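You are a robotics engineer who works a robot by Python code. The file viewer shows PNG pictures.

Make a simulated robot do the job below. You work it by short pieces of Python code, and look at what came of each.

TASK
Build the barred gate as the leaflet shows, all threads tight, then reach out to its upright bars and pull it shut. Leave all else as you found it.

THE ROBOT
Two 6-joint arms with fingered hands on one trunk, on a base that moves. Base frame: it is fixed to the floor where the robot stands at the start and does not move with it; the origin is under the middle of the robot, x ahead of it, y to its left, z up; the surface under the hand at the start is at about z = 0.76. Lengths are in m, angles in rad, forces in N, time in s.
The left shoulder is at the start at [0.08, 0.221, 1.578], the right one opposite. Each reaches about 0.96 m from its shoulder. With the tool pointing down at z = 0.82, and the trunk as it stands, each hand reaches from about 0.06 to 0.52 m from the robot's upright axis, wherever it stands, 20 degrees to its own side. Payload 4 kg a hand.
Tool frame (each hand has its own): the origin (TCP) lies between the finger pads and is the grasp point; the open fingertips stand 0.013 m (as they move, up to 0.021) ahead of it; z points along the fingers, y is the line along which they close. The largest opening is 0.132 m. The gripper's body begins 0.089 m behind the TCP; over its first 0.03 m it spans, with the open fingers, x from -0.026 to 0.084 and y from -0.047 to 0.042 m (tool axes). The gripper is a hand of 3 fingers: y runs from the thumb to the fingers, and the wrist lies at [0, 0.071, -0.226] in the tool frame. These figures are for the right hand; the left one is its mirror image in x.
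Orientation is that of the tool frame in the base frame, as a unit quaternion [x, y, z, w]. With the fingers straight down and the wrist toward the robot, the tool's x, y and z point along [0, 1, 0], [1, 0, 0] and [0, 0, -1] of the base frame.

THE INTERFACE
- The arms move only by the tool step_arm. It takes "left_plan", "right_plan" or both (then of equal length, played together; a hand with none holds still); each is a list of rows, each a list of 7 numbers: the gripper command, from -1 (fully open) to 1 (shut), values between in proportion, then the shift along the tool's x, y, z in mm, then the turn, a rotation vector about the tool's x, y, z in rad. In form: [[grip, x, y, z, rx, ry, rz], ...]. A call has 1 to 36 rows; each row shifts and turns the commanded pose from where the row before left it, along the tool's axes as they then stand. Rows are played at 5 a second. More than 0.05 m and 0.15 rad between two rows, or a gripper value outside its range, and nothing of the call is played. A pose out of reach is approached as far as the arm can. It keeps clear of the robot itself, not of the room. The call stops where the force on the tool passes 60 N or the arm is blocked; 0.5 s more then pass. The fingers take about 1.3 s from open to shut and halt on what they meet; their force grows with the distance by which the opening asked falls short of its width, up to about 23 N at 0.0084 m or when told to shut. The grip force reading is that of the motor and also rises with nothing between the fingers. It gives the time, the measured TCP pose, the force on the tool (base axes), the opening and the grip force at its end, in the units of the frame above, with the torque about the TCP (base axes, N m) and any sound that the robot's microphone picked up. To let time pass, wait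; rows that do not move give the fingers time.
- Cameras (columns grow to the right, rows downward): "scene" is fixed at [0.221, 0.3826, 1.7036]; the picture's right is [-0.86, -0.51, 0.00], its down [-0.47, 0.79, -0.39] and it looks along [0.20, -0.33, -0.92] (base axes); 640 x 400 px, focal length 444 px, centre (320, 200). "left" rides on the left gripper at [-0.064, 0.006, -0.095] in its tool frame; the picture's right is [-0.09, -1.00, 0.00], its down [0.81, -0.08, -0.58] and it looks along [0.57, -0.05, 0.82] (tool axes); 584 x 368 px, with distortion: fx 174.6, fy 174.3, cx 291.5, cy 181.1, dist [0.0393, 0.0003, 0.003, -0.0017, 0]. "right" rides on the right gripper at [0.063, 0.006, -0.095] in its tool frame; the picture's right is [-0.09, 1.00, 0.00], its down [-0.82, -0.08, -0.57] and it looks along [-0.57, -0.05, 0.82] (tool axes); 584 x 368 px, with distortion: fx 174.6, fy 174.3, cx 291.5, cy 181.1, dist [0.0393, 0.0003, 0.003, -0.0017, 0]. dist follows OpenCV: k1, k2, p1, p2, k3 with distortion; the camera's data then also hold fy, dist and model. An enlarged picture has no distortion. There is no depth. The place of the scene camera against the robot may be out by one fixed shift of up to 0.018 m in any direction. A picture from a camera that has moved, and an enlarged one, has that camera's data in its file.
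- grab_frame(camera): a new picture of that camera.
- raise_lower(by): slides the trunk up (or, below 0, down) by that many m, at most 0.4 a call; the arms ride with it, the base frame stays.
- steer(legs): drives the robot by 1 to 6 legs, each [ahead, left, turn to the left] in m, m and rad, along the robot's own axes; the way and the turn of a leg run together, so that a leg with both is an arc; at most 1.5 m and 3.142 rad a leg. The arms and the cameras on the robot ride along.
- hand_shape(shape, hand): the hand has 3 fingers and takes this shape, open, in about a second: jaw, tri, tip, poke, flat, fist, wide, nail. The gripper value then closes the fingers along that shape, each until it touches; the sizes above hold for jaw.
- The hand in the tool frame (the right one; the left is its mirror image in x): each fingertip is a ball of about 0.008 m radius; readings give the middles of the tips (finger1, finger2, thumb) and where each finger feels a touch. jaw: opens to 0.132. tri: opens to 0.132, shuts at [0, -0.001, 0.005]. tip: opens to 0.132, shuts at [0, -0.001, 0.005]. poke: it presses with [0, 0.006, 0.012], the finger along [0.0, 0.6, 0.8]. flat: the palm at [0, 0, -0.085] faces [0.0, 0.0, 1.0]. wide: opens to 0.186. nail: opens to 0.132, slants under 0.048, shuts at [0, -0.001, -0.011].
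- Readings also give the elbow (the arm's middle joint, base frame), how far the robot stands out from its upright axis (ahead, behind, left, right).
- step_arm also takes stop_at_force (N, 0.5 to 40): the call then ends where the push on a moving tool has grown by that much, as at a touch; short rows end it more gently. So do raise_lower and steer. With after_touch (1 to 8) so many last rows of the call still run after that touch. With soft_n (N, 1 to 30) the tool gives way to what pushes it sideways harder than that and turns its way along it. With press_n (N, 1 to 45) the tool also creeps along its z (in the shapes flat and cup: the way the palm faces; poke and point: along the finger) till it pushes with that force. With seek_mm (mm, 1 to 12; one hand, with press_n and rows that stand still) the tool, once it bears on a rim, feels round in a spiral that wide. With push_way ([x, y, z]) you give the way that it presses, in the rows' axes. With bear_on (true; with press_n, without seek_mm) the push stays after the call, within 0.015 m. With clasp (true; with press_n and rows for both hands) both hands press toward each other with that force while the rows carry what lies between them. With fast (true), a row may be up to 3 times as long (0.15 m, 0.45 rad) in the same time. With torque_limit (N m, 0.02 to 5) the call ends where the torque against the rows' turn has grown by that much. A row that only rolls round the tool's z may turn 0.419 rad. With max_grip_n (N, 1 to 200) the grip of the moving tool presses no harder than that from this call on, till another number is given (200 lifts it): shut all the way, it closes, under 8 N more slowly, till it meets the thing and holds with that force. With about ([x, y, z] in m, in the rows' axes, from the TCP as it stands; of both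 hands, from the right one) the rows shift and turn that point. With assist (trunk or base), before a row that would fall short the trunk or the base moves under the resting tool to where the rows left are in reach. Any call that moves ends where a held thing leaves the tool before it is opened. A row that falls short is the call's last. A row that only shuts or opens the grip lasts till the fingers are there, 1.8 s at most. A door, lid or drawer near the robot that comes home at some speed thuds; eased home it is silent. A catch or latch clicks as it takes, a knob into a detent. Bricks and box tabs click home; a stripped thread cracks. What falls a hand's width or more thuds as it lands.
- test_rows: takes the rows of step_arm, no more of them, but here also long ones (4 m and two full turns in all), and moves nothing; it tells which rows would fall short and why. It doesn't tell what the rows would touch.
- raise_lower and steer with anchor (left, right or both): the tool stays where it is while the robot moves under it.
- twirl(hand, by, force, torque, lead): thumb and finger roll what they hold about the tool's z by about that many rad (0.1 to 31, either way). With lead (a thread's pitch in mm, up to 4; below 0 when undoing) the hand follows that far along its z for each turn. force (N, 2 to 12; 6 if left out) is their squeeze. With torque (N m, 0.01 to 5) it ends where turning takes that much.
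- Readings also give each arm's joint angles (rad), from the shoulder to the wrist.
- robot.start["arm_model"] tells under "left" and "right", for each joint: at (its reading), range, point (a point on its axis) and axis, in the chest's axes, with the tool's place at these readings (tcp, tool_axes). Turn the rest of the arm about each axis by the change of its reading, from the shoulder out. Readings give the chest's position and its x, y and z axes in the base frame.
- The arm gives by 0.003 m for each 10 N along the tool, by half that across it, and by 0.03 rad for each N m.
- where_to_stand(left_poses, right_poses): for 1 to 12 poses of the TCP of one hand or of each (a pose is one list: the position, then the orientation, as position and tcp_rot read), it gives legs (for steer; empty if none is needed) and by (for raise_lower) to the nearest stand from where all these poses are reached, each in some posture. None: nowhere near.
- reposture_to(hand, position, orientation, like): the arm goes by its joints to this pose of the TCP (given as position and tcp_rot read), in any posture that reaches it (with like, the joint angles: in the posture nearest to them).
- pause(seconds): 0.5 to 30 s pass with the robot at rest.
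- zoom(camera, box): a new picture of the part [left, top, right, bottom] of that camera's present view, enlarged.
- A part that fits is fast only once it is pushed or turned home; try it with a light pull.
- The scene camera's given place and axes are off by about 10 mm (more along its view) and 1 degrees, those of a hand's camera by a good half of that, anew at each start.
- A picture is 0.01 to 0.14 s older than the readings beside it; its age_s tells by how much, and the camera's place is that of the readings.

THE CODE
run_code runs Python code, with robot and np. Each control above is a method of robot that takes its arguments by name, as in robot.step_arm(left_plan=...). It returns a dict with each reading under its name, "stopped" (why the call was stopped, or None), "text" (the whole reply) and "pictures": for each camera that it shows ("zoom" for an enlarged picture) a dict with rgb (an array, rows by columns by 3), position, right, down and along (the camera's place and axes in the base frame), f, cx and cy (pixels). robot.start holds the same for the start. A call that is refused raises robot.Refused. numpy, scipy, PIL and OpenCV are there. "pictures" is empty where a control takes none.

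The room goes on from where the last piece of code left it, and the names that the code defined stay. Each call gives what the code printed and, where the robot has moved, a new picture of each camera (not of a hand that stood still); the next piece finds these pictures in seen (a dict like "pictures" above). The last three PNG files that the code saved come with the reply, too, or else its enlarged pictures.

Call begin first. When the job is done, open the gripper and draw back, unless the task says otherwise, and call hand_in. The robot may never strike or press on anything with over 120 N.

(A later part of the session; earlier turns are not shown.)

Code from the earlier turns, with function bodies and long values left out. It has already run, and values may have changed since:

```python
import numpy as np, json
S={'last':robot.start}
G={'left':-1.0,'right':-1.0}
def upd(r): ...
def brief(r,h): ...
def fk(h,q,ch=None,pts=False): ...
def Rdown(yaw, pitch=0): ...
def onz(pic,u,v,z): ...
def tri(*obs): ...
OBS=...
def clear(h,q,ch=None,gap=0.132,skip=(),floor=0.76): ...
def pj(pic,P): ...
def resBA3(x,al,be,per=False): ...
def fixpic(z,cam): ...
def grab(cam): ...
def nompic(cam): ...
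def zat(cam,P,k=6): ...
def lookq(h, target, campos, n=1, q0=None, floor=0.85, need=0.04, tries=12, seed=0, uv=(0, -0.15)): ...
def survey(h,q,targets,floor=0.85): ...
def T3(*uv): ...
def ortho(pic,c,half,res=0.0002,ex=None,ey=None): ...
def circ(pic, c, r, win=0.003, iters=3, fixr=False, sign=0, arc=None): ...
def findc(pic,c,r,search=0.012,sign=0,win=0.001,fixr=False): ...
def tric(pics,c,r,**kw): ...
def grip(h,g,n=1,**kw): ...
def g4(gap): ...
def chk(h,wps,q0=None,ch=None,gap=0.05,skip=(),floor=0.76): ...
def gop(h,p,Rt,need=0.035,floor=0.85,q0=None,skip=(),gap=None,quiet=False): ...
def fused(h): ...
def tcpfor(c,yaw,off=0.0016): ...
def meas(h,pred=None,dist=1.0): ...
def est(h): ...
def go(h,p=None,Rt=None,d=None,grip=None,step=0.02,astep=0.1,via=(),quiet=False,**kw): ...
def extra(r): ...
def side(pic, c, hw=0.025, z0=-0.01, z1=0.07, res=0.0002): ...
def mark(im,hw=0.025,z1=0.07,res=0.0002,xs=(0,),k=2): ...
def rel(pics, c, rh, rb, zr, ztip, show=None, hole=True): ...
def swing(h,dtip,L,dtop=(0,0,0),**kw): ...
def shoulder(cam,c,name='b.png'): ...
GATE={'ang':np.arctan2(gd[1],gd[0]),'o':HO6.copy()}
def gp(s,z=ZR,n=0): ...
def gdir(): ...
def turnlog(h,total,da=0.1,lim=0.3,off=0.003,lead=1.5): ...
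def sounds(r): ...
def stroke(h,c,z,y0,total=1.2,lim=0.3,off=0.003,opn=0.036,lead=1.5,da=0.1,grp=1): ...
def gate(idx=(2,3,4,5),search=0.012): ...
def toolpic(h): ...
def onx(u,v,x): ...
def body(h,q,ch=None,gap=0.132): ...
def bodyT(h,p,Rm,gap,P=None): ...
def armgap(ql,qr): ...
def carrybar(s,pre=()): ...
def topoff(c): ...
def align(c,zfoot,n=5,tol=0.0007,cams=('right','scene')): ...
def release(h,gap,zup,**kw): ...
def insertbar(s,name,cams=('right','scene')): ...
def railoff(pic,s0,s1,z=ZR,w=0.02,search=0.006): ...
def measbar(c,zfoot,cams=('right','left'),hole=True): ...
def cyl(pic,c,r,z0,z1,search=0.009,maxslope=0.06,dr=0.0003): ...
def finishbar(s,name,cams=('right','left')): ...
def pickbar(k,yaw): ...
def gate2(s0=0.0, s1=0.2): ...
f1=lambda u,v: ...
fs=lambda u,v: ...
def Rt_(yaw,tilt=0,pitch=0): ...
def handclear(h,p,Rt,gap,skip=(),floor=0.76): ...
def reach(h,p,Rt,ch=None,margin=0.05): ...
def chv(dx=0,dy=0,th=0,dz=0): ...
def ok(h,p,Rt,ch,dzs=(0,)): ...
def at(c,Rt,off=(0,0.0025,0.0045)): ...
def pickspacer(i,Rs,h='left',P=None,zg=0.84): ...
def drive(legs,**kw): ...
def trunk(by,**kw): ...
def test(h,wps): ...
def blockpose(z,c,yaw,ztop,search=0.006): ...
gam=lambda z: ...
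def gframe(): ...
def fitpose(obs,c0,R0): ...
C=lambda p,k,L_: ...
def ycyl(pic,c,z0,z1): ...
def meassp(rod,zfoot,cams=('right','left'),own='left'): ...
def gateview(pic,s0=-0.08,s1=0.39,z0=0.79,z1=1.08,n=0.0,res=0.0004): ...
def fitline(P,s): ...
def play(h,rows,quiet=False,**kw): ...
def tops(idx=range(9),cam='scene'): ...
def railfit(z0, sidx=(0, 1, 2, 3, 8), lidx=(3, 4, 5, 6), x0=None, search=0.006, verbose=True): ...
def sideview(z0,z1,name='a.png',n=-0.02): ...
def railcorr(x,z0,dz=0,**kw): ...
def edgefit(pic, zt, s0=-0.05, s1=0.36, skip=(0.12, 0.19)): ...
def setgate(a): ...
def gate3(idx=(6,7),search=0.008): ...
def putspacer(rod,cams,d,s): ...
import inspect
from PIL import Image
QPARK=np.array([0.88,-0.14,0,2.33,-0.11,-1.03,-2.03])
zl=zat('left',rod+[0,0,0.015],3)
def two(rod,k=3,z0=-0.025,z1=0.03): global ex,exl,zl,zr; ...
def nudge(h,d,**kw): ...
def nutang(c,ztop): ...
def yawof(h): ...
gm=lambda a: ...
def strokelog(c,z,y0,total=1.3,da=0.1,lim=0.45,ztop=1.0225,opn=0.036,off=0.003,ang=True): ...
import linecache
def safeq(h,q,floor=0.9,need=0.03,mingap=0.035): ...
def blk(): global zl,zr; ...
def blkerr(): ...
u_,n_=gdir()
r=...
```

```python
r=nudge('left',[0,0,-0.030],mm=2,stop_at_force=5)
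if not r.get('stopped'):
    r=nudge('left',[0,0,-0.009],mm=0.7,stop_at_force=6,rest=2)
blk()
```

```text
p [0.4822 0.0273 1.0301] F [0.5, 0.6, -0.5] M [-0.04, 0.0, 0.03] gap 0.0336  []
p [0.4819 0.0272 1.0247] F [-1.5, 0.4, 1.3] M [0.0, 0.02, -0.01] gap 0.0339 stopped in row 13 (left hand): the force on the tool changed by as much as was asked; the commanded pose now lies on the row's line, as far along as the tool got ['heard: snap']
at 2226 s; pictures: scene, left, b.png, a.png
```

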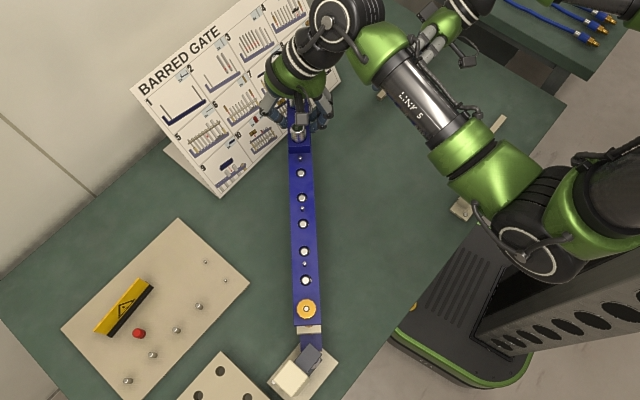

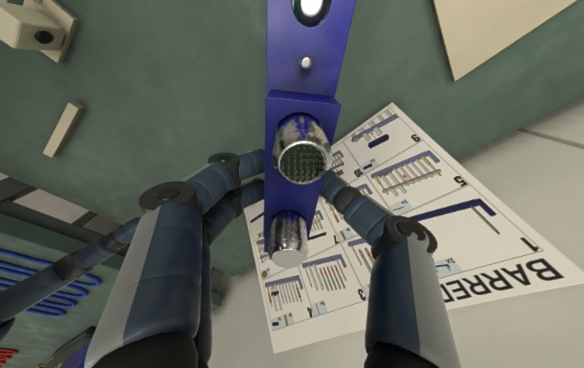

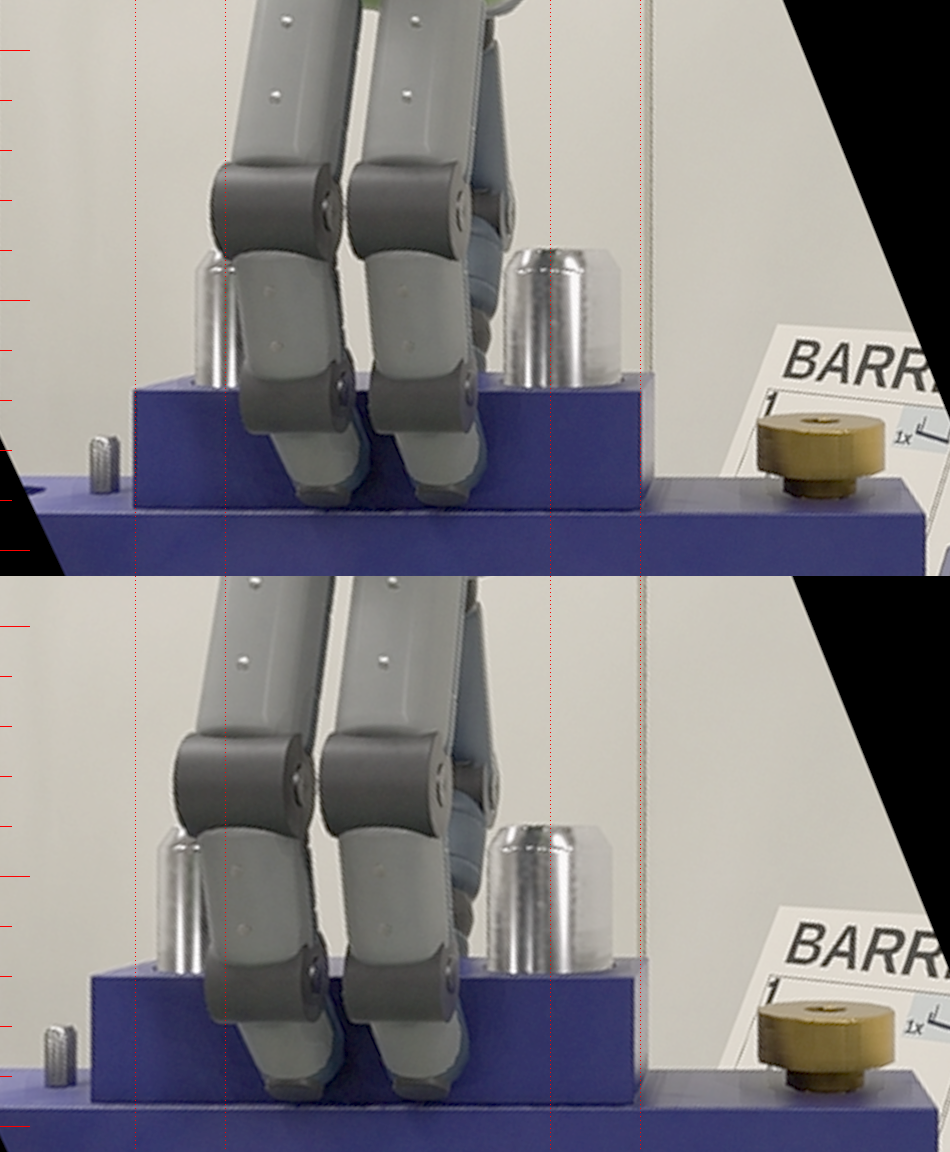

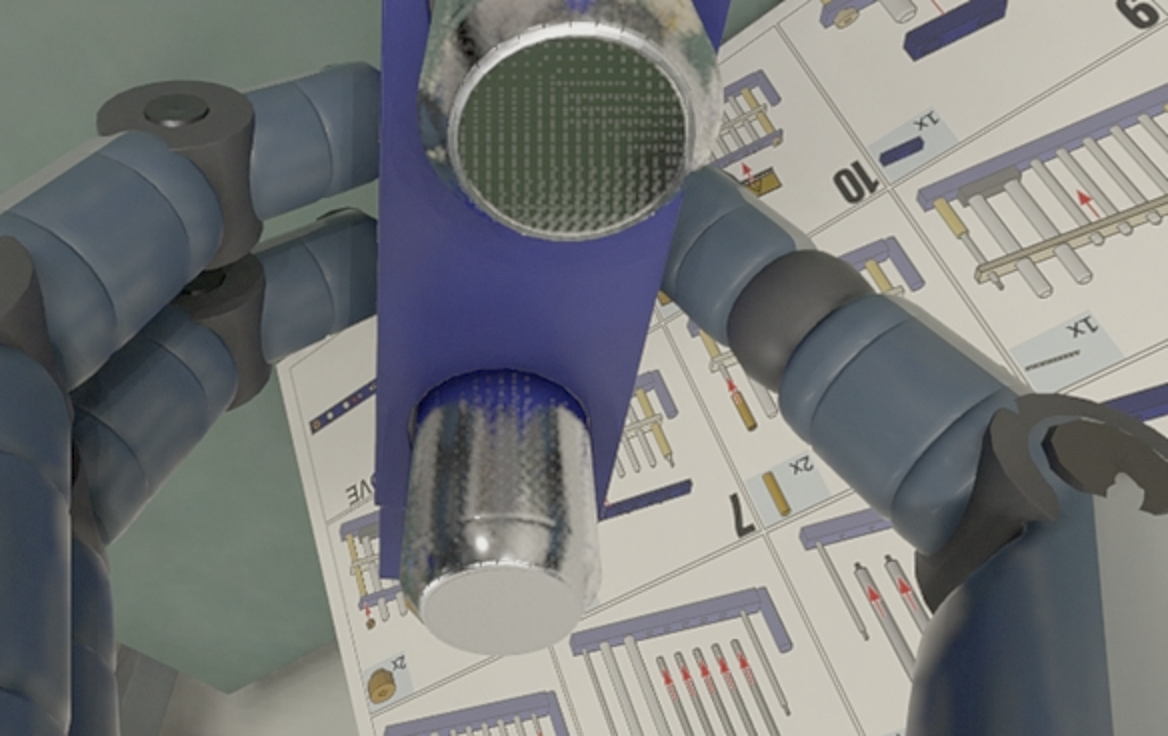

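```python
r=nudge('left',[0,0,0.002],mm=0.4,stop_at_force=3,rest=2)
r=grip('left',g4(0.06),2);print(sounds(r))
go('left',d=[0,0,0.08],step=0.015)
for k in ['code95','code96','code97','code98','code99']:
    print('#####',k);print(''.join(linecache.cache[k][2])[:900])
```

```text
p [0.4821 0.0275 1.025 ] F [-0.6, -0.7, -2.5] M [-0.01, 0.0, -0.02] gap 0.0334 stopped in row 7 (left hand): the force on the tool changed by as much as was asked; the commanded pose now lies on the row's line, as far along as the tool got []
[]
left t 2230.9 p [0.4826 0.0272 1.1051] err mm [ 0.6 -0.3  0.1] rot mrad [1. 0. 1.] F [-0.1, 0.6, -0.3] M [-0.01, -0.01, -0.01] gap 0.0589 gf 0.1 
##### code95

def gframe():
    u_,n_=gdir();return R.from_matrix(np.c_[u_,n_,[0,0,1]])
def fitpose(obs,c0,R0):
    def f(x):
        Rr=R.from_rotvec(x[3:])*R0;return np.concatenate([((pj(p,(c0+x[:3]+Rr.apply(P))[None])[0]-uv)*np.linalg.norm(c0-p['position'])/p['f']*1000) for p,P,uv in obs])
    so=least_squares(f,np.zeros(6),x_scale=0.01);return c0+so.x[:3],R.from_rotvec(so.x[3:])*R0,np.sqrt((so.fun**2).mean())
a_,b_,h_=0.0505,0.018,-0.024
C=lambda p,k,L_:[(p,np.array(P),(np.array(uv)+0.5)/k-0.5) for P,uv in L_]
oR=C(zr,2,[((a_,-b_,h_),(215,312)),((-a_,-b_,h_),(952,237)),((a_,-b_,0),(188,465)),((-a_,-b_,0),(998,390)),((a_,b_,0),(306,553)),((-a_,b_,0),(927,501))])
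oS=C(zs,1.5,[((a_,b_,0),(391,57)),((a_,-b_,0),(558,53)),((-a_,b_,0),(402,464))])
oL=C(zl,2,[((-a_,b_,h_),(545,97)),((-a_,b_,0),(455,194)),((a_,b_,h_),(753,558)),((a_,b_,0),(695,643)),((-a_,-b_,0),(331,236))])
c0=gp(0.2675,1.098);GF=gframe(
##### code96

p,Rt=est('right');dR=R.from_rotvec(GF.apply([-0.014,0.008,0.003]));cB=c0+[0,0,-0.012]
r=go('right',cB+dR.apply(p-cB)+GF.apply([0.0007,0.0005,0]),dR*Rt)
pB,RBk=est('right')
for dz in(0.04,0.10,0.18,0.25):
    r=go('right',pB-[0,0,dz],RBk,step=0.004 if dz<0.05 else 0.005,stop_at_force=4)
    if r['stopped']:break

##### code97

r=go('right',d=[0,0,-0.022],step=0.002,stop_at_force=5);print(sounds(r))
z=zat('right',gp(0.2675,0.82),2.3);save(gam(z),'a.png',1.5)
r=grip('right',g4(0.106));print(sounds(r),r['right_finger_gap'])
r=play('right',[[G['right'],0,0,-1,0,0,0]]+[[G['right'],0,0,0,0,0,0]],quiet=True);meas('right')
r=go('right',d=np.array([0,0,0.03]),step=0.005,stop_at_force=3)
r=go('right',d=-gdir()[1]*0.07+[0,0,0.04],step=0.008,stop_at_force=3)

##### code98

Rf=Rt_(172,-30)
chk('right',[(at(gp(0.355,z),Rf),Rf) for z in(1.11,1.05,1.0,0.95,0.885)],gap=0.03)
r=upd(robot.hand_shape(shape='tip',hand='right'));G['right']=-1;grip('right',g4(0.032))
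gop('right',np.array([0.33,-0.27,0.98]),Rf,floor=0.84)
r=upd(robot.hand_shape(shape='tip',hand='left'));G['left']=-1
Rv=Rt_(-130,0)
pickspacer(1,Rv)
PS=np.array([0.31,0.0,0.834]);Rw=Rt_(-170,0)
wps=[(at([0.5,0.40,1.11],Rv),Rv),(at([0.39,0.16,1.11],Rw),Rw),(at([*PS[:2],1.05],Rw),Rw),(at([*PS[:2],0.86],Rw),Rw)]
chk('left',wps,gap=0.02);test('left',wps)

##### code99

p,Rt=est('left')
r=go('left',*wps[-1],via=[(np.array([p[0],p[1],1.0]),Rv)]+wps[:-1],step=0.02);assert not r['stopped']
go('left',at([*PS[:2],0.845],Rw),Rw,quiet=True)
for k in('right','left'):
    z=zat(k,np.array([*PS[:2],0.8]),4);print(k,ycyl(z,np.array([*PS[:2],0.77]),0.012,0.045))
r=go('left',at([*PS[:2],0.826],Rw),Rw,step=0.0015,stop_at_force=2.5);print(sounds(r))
at 2231 s; pictures: scene, left
```

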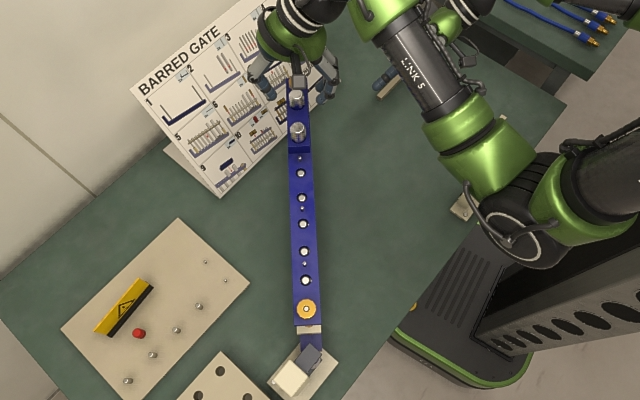

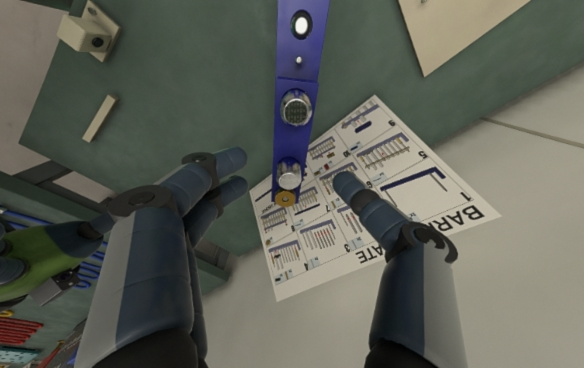

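```python
zr=zat('right',gp(0.2675,0.83),5)
Image.fromarray(gm(gateview(zr,0.17,0.40,0.78,0.90,n=-0.018,res=0.0002))).save('a.png')
zr=zat('right',gp(0.2675,1.01),4)
Image.fromarray(gm(gateview(zr,0.17,0.40,0.96,1.08,n=-0.018,res=0.0002))).save('b.png')
```

```text
at 2231 s; pictures: a.png, b.png
```

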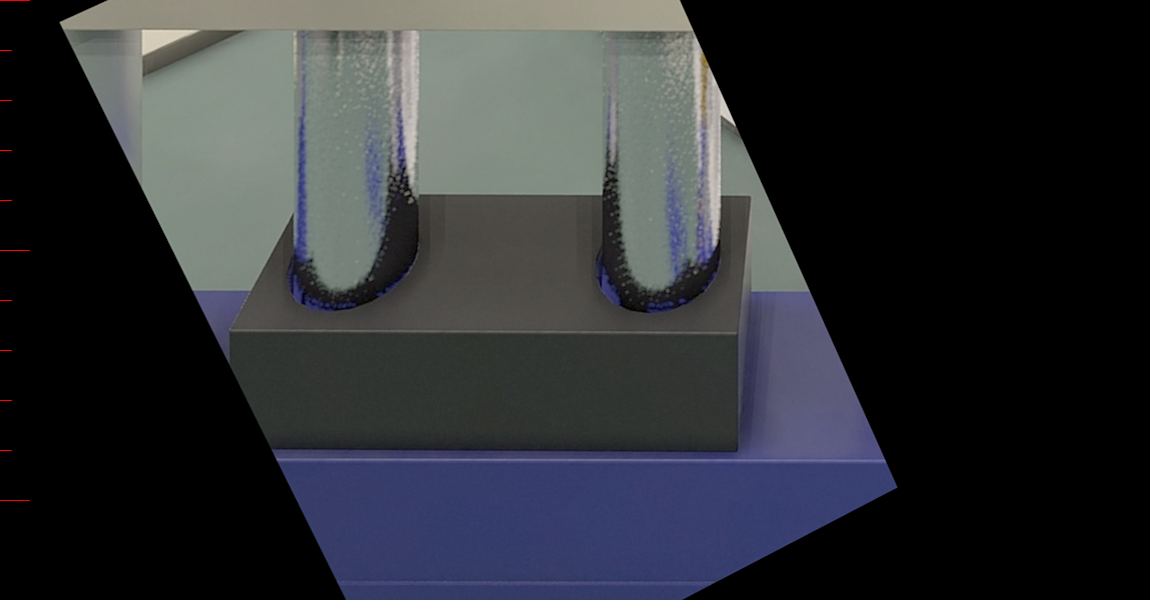

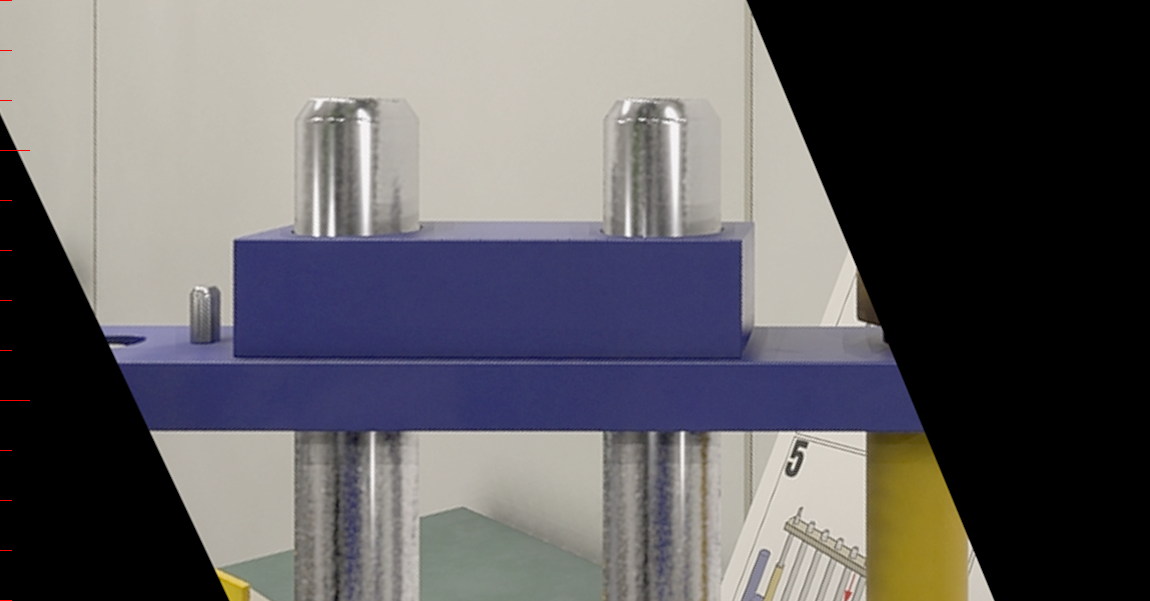

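```python
for j,n in enumerate((-0.008,0.008)):
    for k,zz in enumerate((1.014,1.023)):OBS[f'blk{j}{k}']=(gp(0.225,zz,n),gp(0.31,zz,n),0.011)
safeq('right',QPARK)
go('left',[0.46,0.12,1.12],Rdown(-145),via=[(est('left')[0]+[0,0,0.015],None)],quiet=True)
x,y,th=S['last']['robot x, y, heading']
drive([[0.0-x,0.04-y,0]])
upd(robot.hand_shape(shape='tip',hand='left'));G['left']=-1;grip('left',g4(0.06))
go('left',[0.53,0.40,1.05],Rdown(-140),quiet=True)
trunk(-0.08)
go('left',[0.575,0.455,0.87],Rdown(-140))
V1=dict(cap=zat('left',np.array([0.5845,0.4648,0.78]),5),sg=zat('left',np.array([0.635,0.44,0.795]),1.6))
Image.fromarray(gm(V1['cap']['rgb'])).resize((1168,736)).save('a.png');Image.fromarray(gm(V1['sg']['rgb'])).resize((1168,736)).save('b.png')
V1['scap']=zat('scene',np.array([0.5845,0.4648,0.78]),6)
```

```text
min arm gap 0.07
base [-0.0043, 0.0435, -0.001]  []
trunk [-0.746, 0.094] [-0.0033, 0.0423, 1.492]  []
left t 2247.1 p [0.5746 0.4543 0.8686] err mm [-0.4 -0.7 -1.4] rot mrad [ 0.  1. -1.] F [0.4, 0.4, 0.1] M [-0.02, 0.01, 0.0] gap 0.0599 gf 0.1
at 2247 s; pictures: scene, right, left, a.png, b.png
```

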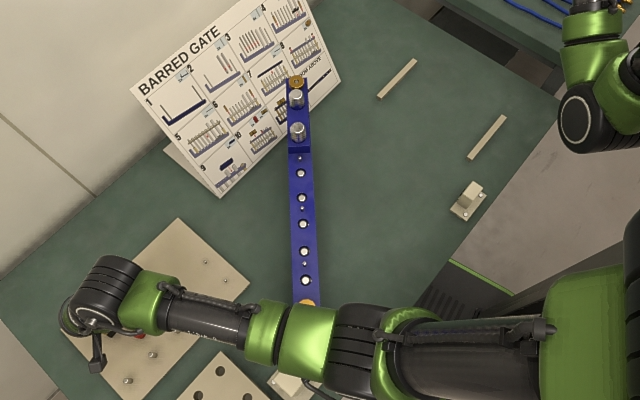

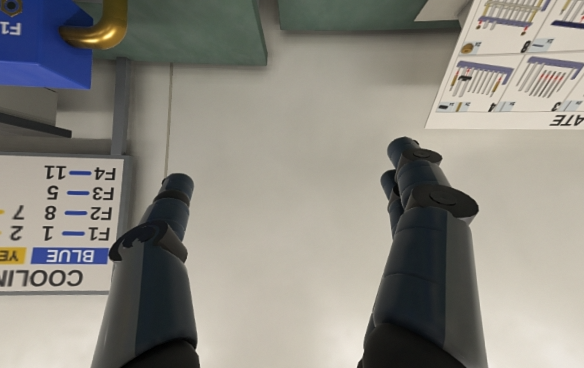

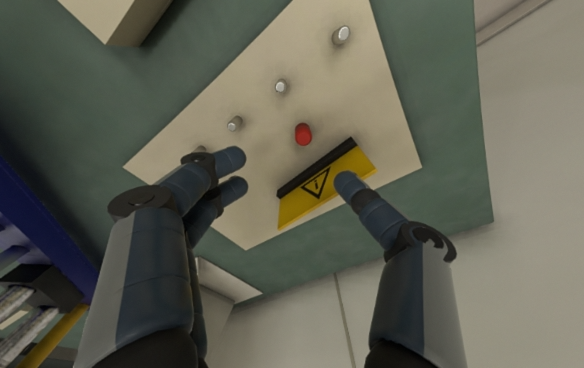

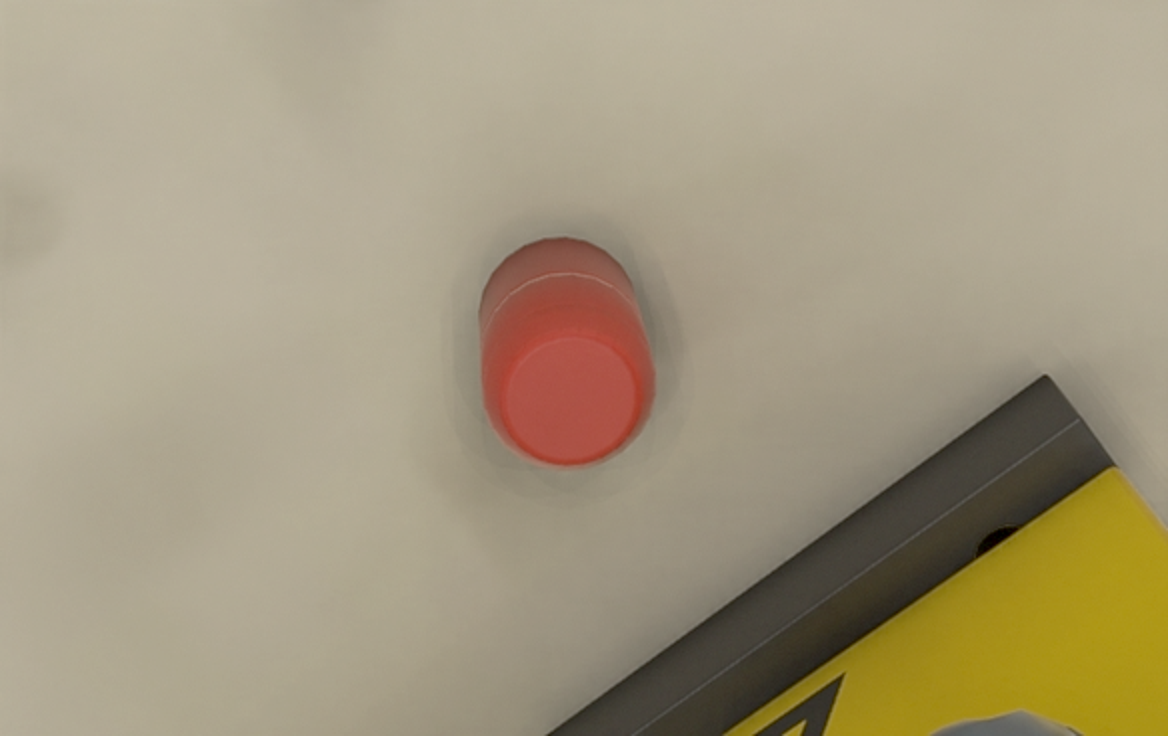

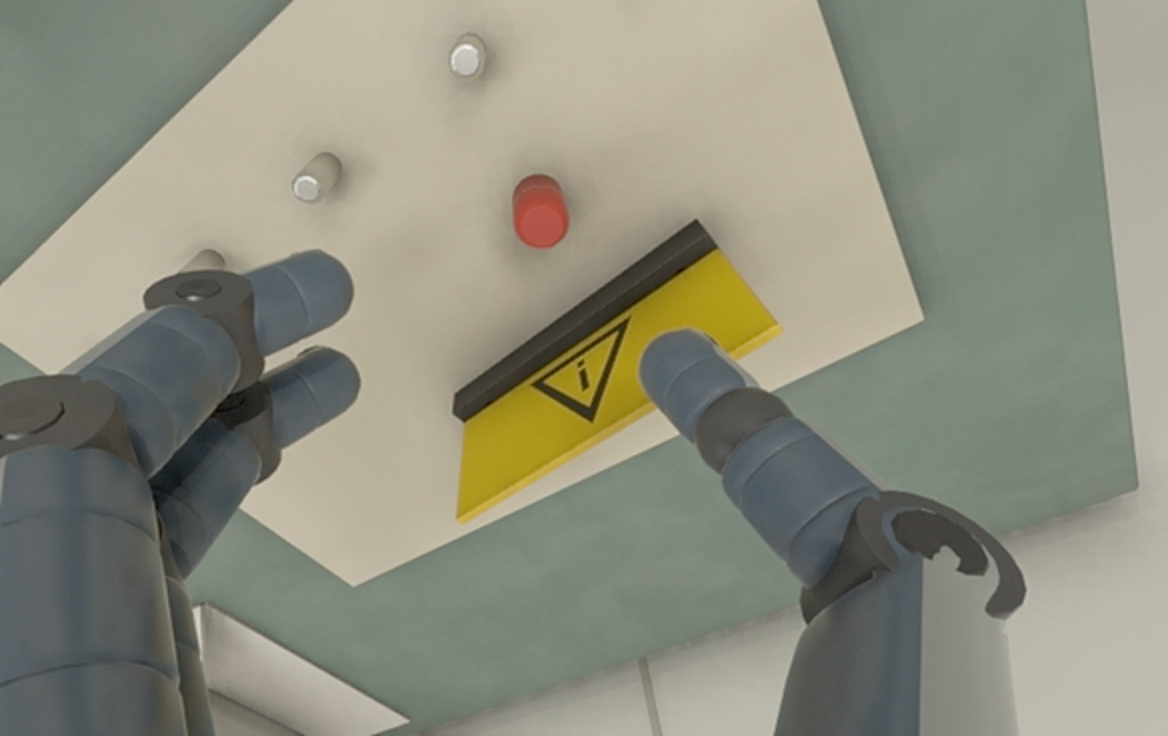

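```python
go('left',[0.565,0.375,0.87],Rdown(-150),quiet=True)
V2=dict(cap=zat('left',np.array([0.5845,0.4648,0.78]),5),sg=zat('left',np.array([0.635,0.44,0.795]),1.6))
Image.fromarray(gm(V2['cap']['rgb'])).resize((1168,736)).save('a.png');Image.fromarray(gm(V2['sg']['rgb'])).resize((1168,736)).save('b.png')
print(V1['cap']['position'],V2['cap']['position'],V1['cap']['rgb'].shape,V2['sg']['rgb'].shape)
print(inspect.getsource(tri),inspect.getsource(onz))
```

```text
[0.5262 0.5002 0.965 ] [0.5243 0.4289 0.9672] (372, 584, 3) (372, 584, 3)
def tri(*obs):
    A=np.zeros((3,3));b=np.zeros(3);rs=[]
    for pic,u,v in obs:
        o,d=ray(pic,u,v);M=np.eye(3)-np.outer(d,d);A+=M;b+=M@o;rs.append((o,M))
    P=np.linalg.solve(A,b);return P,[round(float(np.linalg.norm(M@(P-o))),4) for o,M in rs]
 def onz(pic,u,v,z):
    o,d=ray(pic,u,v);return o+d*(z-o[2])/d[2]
at 2249 s; pictures: scene, left, a.png, b.png
```

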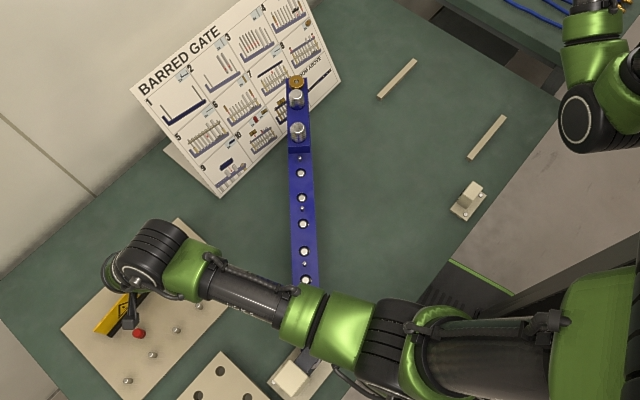

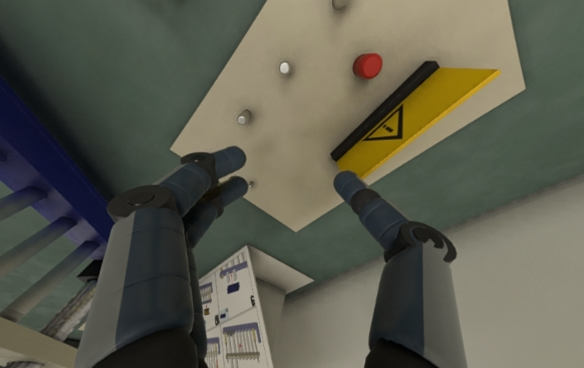

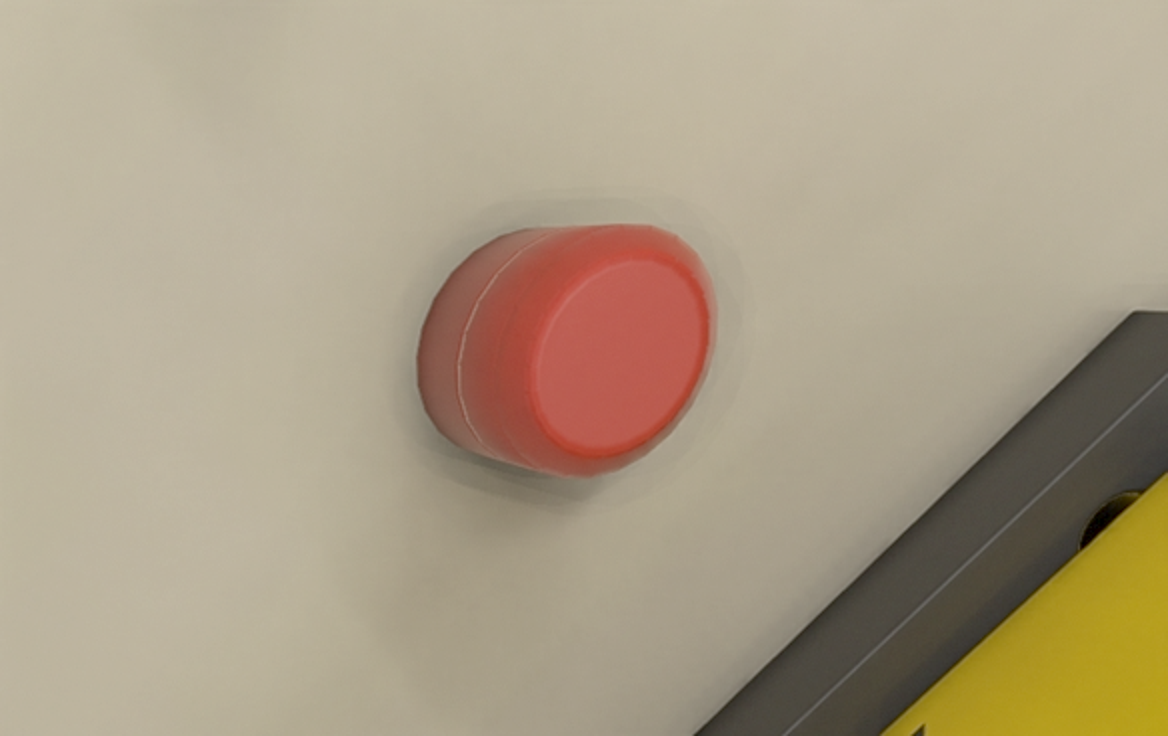

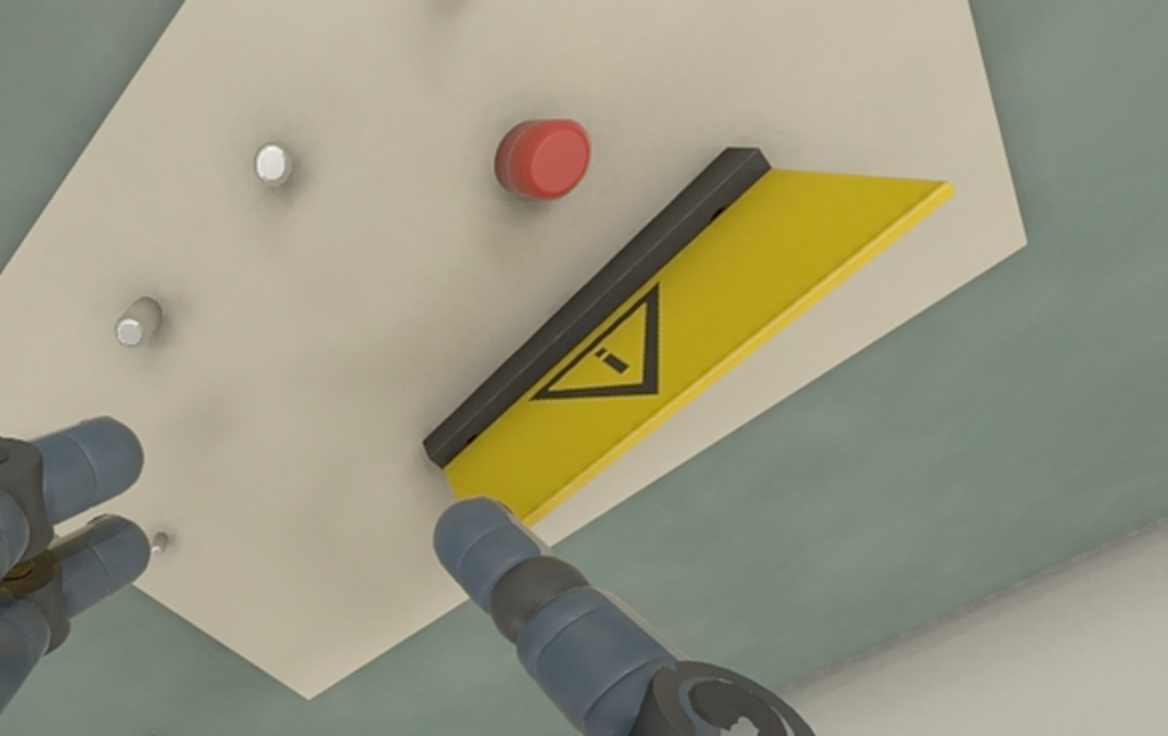

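```python
U=lambda x,y:((x+0.5)/2-0.5,(y+0.5)*372/736-0.5)
def t2(k,a,b): return tri((V1[k],*U(*a)),(V2[k],*U(*b)))
ct,e=t2('cap',(571,400),(621,358));print('cap',ct,e)
for nme,a,b in [('plate top +y',(779,326),(948,182)),('foot bot +y',(696,220),(728,148)),('foot top +y',(707,234),(756,149)),('foot bot -y',(454,396),(422,443)),('apex',(593,423),(658,394)),('tri+',(629,317),(660,283)),('tri-',(531,385),(528,402)),('plate bot +y',(718,250),(771,169)),('plate bot -y',(465,421),(443,467))]:
    print(nme,*t2('sg',a,b))
a,_=side(V1['cap'],np.array([ct[0],ct[1],0.768]),hw=0.02,z0=-0.03,z1=0.05,res=0.0001)
b,_=side(V2['cap'],np.array([ct[0],ct[1],0.768]),hw=0.02,z0=-0.03,z1=0.05,res=0.0001)
for im in (a,b):im[500,::3]=(0,0,255);im[::3,200]=(0,0,255)
Image.fromarray(gm(np.hstack([a,b]))).save('a.png')
Image.fromarray(gm(np.hstack([ortho(V['cap'],ct,0.015,0.00005) for V in (V1,V2)]))).save('b.png')
```

```text
cap [0.5824 0.4637 0.7945] [0.0003, 0.0003]
plate top +y [0.6338 0.4985 0.834 ] [0.0001, 0.0001]
foot bot +y [0.6264 0.4988 0.7698] [0.0003, 0.0003]
foot top +y [0.6266 0.4988 0.782 ] [0.0, 0.0]
foot bot -y [0.6207 0.3796 0.769 ] [0.0001, 0.0001]
apex [0.6303 0.439  0.8281] [0.0002, 0.0002]
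tri+ [0.6302 0.4621 0.7899] [0.0005, 0.0005]
tri- [0.6302 0.4152 0.7858] [0.0002, 0.0002]
plate bot +y [0.6335 0.4983 0.7832] [0.0001, 0.0001]
plate bot -y [0.6281 0.3796 0.7798] [0.0001, 0.0001]
at 2249 s; pictures: a.png, b.png
```

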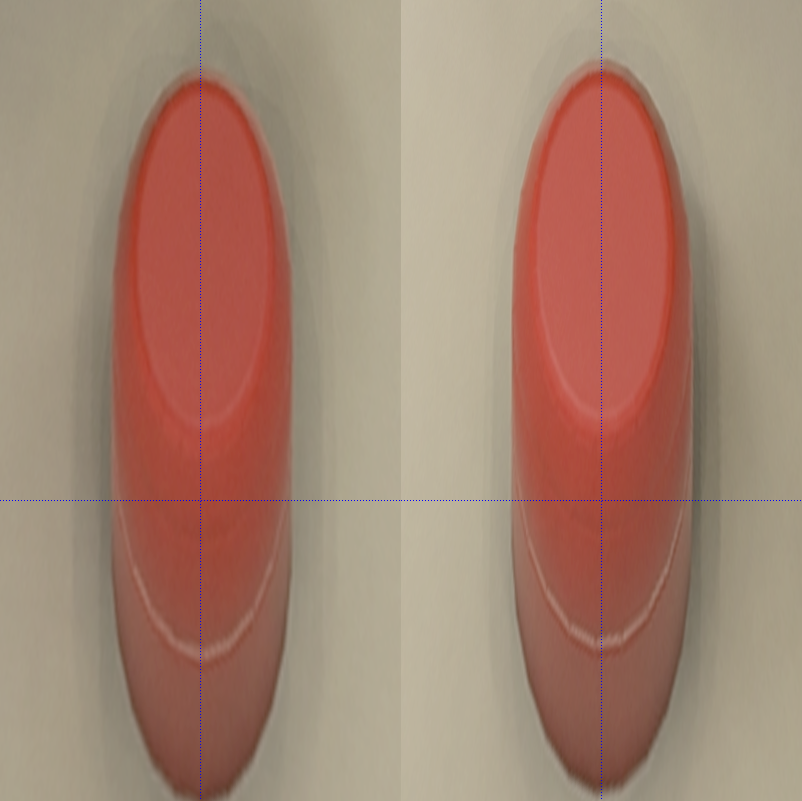

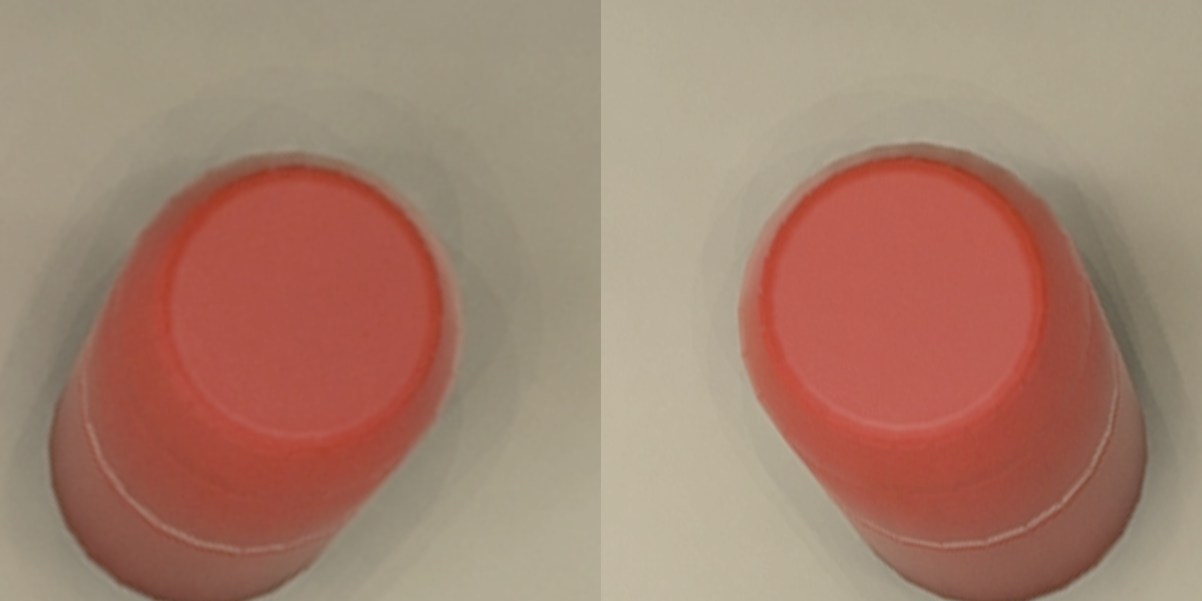

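```python
for k in ('sign0','sign1','sign2'):OBS.pop(k)
SGC=np.array([0.6326,0.4388]);sgd=np.array([np.cos(np.radians(87.3)),np.sin(np.radians(87.3))])
for i,zz in enumerate((0.775,0.79,0.80,0.81,0.82,0.829)):
    OBS[f'sign{i}']=((*(SGC-0.057*sgd),zz),(*(SGC+0.057*sgd),zz),0.01 if i==0 else 0.004)
OBS.pop('cap')
c=np.array([0.5826,0.4637,0.7925])
for yw in(-110,-120,-135):
    chk('left',[(tcpfor((c[0],c[1],z),yw,0.003),Rdown(yw)) for z in (0.83,c[2])],gap=0.032,floor=0.6)
yaw=-120
grip('left',g4(0.032))
go('left',tcpfor((c[0],c[1],0.825),yaw,0.003),Rdown(yaw),via=[(tcpfor((c[0]-0.01,c[1],0.87),yaw,0.003),Rdown(yaw))])
z=zat('left',ct,6);f=findc(z,ct,0.0066,search=0.004);print(f)
Image.fromarray(gm(ortho(z,ct,0.02,0.00005))).save('b.png')
```

```text
[0.584 0.467 0.83 ] [ 0.27  0.39  0.97 -0.66 -1.02 -1.94] err 0.0 elbow [0.24 0.31 1.16] (0.0295, 'sign5')
[0.584 0.467 0.792] [ 0.27  0.46  0.76 -0.72 -0.9  -1.82] err 0.0 elbow [0.26 0.32 1.17] (0.0236, 'sign5')
[0.584 0.466 0.83 ] [ 0.29  0.36  1.02 -0.58 -0.93 -2.14] err 0.0 elbow [0.23 0.31 1.16] (0.0245, 'sign5')
[0.584 0.466 0.792] [ 0.29  0.42  0.82 -0.66 -0.81 -2.03] err 0.0 elbow [0.25 0.32 1.17] (0.0159, 'sign5')
[0.585 0.466 0.83 ] [ 0.32  0.33  1.07 -0.41 -0.8  -2.48] err 0.0 elbow [0.22 0.31 1.15] (0.018, 'sign5')
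[0.585 0.466 0.792] [ 0.32  0.38  0.88 -0.48 -0.68 -2.39] err 0.0 elbow [0.24 0.32 1.16] (0.0052, 'sign5')
left t 2252.4 p [0.5851 0.4671 0.8252] err mm [1.  0.8 0.2] rot mrad [-2.  4.  0.] F [-0.2, 0.6, -0.2] M [-0.01, 0.03, -0.02] gap 0.0327 gf 0.1 
(array([0.5829, 0.4639, 0.7945]), np.float64(0.006779081023998455), 0.0001529573376205686, 0.9)
at 2252 s; pictures: scene, left, b.png
```

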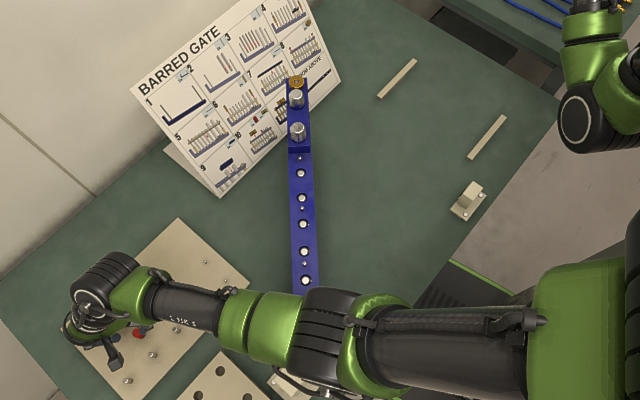

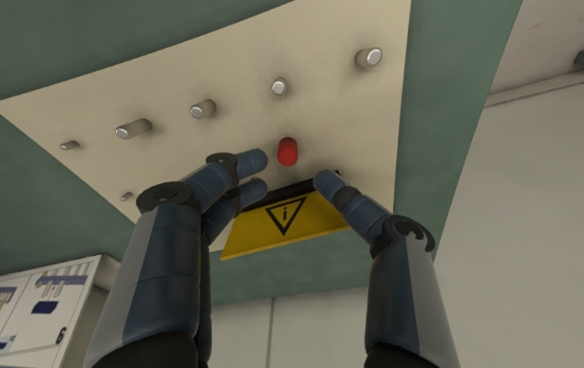

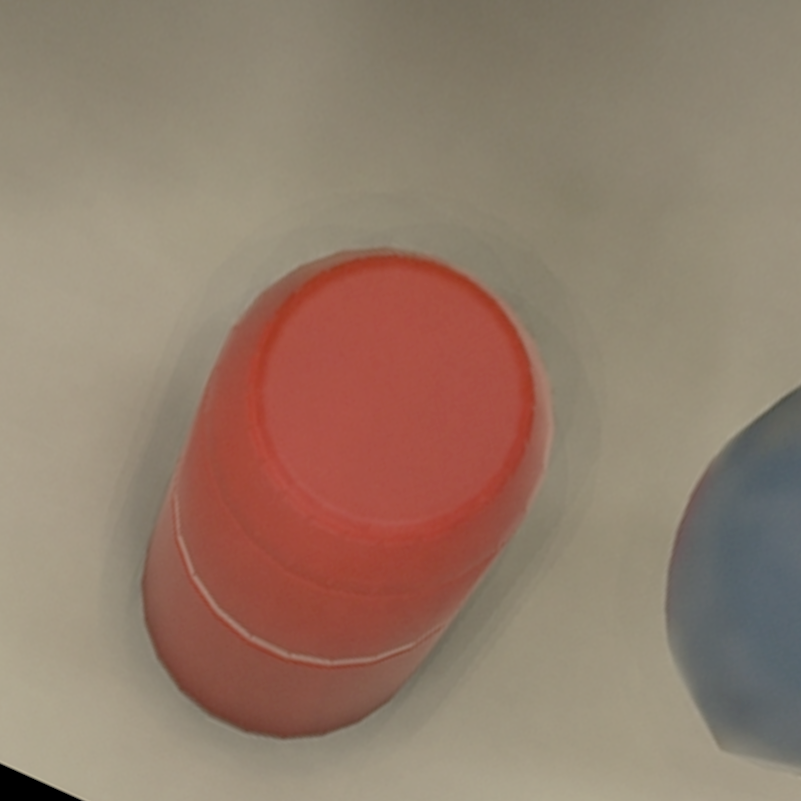

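```python
c=np.array([0.5828,0.4638,0.7905])
go('left',tcpfor((c[0],c[1],0.806),yaw,0.004),Rdown(yaw),quiet=True)
r=go('left',tcpfor(c,yaw,0.004),Rdown(yaw),stop_at_force=2.5);assert not r['stopped']
r=grip('left',1,3,max_grip_n=10);brief(r,'left');print(r['left_fingertips'],r.get('left_touch'))
pg,Rg=meas('left')
r=go('left',d=[0,0,0.016],step=0.003,stop_at_force=6)
r=go('left',d=[-0.005,0,0.06],step=0.01)
p,Rt=est('left');cN=p+Rt.apply([0,0.004,-0.0037])
z=zat('left',cN,5)
Image.fromarray(gm(z['rgb'])).resize((1168,744)).save('a.png')
f=findc(z,cN,0.0068,search=0.004);print(f, Rt.inv().apply(f[0]-p),S['last']['left_fingertips'])
```

```text
left t 2254.4 p [0.5848 0.4671 0.7904] err mm [ 0.  -0.1 -0.1] rot mrad [ 1. -1. -1.] F [-0.1, -0.3, 0.0] M [0.02, -0.01, 0.01] gap 0.0327 gf 0.1 
left t 2256.1 p [0.5855 0.4667 0.7904] q [ 0.966 -0.259  0.001 -0.001] F [0.7, 0.5, 0.8] M [0.03, -0.02, 0.0] gap 0.0098 gf 7.4  
[[-0.0119, 0.0153, 0.0044], [0.0122, 0.0136, 0.0054], [0.0003, -0.0114, 0.0044]] [[-0.0083, 0.0107, 0.005], [0.0061, 0.0079, 0.0043], [0.0006, -0.0043, 0.0038]]
left t 2257.8 p [0.5845 0.4667 0.8065] err mm [-0.4  0.2  0.1] rot mrad [ 0. -1. -0.] F [0.1, -0.5, -0.3] M [-0.02, 0.0, 0.01] gap 0.0097 gf 7.3 
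left t 2259.8 p [0.5793 0.4669 0.8667] err mm [-0.1  0.2  0.2] rot mrad [-1. -1.  0.] F [-0.2, 0.9, -1.3] M [-0.01, 0.01, -0.04] gap 0.0098 gf 6.9 
(array([0.5767, 0.4627, 0.8704]), np.float64(0.007139077779198114), 0.00011722651295616105, 0.8666666666666667) [-0.0002  0.0049 -0.0037] [[-0.0119, 0.0153, 0.0044], [0.0123, 0.0125, 0.0043], [0.0, -0.0118, 0.0033]]
at 2260 s; pictures: scene, left, a.png
```

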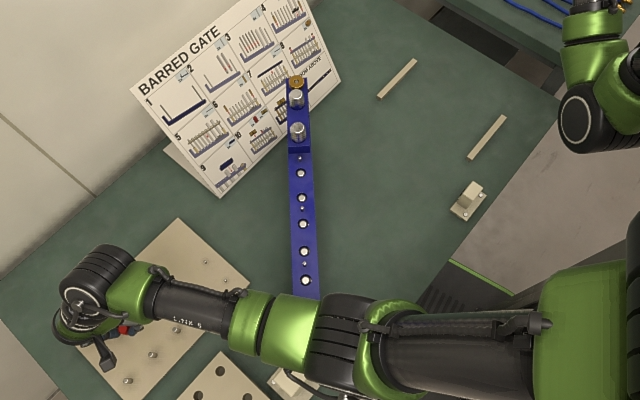

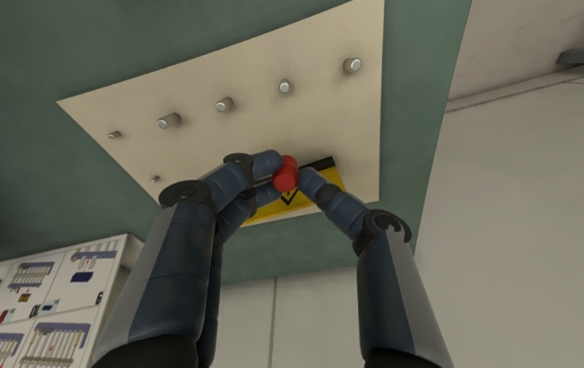

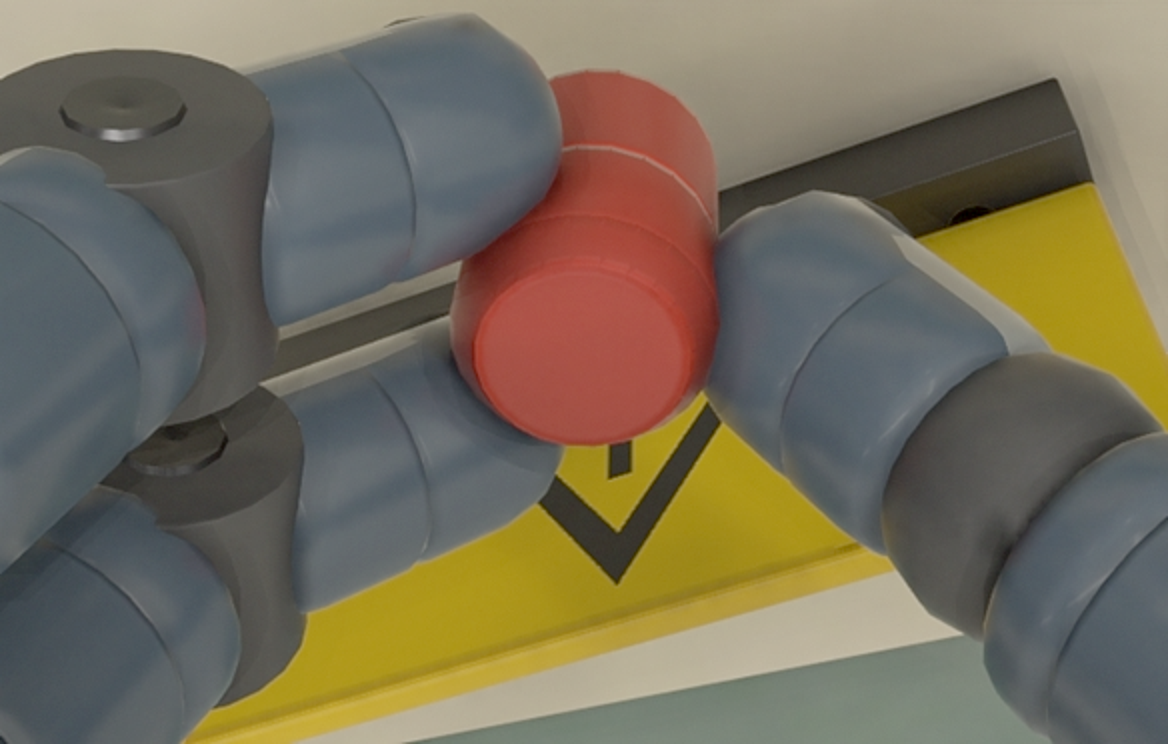

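```python
go('left',[0.50,0.33,1.02],Rdown(-145),via=[([0.56,0.44,0.94],Rdown(-130))],step=0.03,quiet=True)
trunk(0.08)
gate3();pin=gp(0.2022,1.020,-0.0007);yaw=-172;Rc=Rdown(yaw);OFFC=np.array([-0.0002,0.0049,0.0223])
for dz in (0.06,0.012,-0.0117):
    chk('left',[(at(pin+[0,0,dz],Rc,OFFC),Rc)],gap=0.01,skip=[k for k in OBS if k.startswith('blk')]+['top0','top1','B2'])
ql,_=reach('left',at(pin,Rc,OFFC),Rc)
for cp in [(0.30,-0.10,1.03),(0.27,-0.08,1.03),(0.33,-0.13,1.035)]:
    q=lookq('right',pin,np.array(cp),floor=0.9,need=0.03)
    print(cp,None if q is None else (np.round(q,2),np.round(fk('right',q)[0],3),clear('right',q),round(float(armgap(ql,q)),3)))
```

```text
trunk [-0.826, 0.014] [-0.0035, 0.042, 1.5725]  []
gate -55.13 [0.05 0.07]
[0.45  0.083 1.102] [-0.55  0.01  2.05 -0.42 -1.5  -2.55] err 0.0 elbow [0.11 0.24 1.2 ] (0.0304, 'H1')
[0.45  0.083 1.054] [-0.55 -0.03  1.95 -0.43 -1.37 -2.49] err 0.0 elbow [0.1  0.25 1.2 ] (0.008, 'H1')
[0.45  0.083 1.031] [-0.55 -0.04  1.9  -0.44 -1.31 -2.46] err 0.0 elbow [0.09 0.25 1.2 ] (0.008, 'H1')
(0.3, -0.1, 1.03) (array([ 0.14, -0.39,  0.  ,  1.88,  0.69, -1.13, -1.91]), array([ 0.381, -0.018,  1.031]), (0.073, 'top0'), 0.036)
(0.27, -0.08, 1.03) (array([ 0.14, -0.46,  0.  ,  1.87,  0.76, -1.12, -1.72]), array([ 0.363, -0.012,  1.028]), (0.094, 'top0'), 0.041)
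(0.33, -0.13, 1.035) (array([ 0.18, -0.31,  0.  ,  1.86,  0.68, -1.22, -2.15]), array([ 0.395, -0.035,  1.036]), (0.0585, 'top0'), 0.049)
at 2264 s; pictures: scene, right, left, 2467_zoom.png, 2468_zoom.png
```

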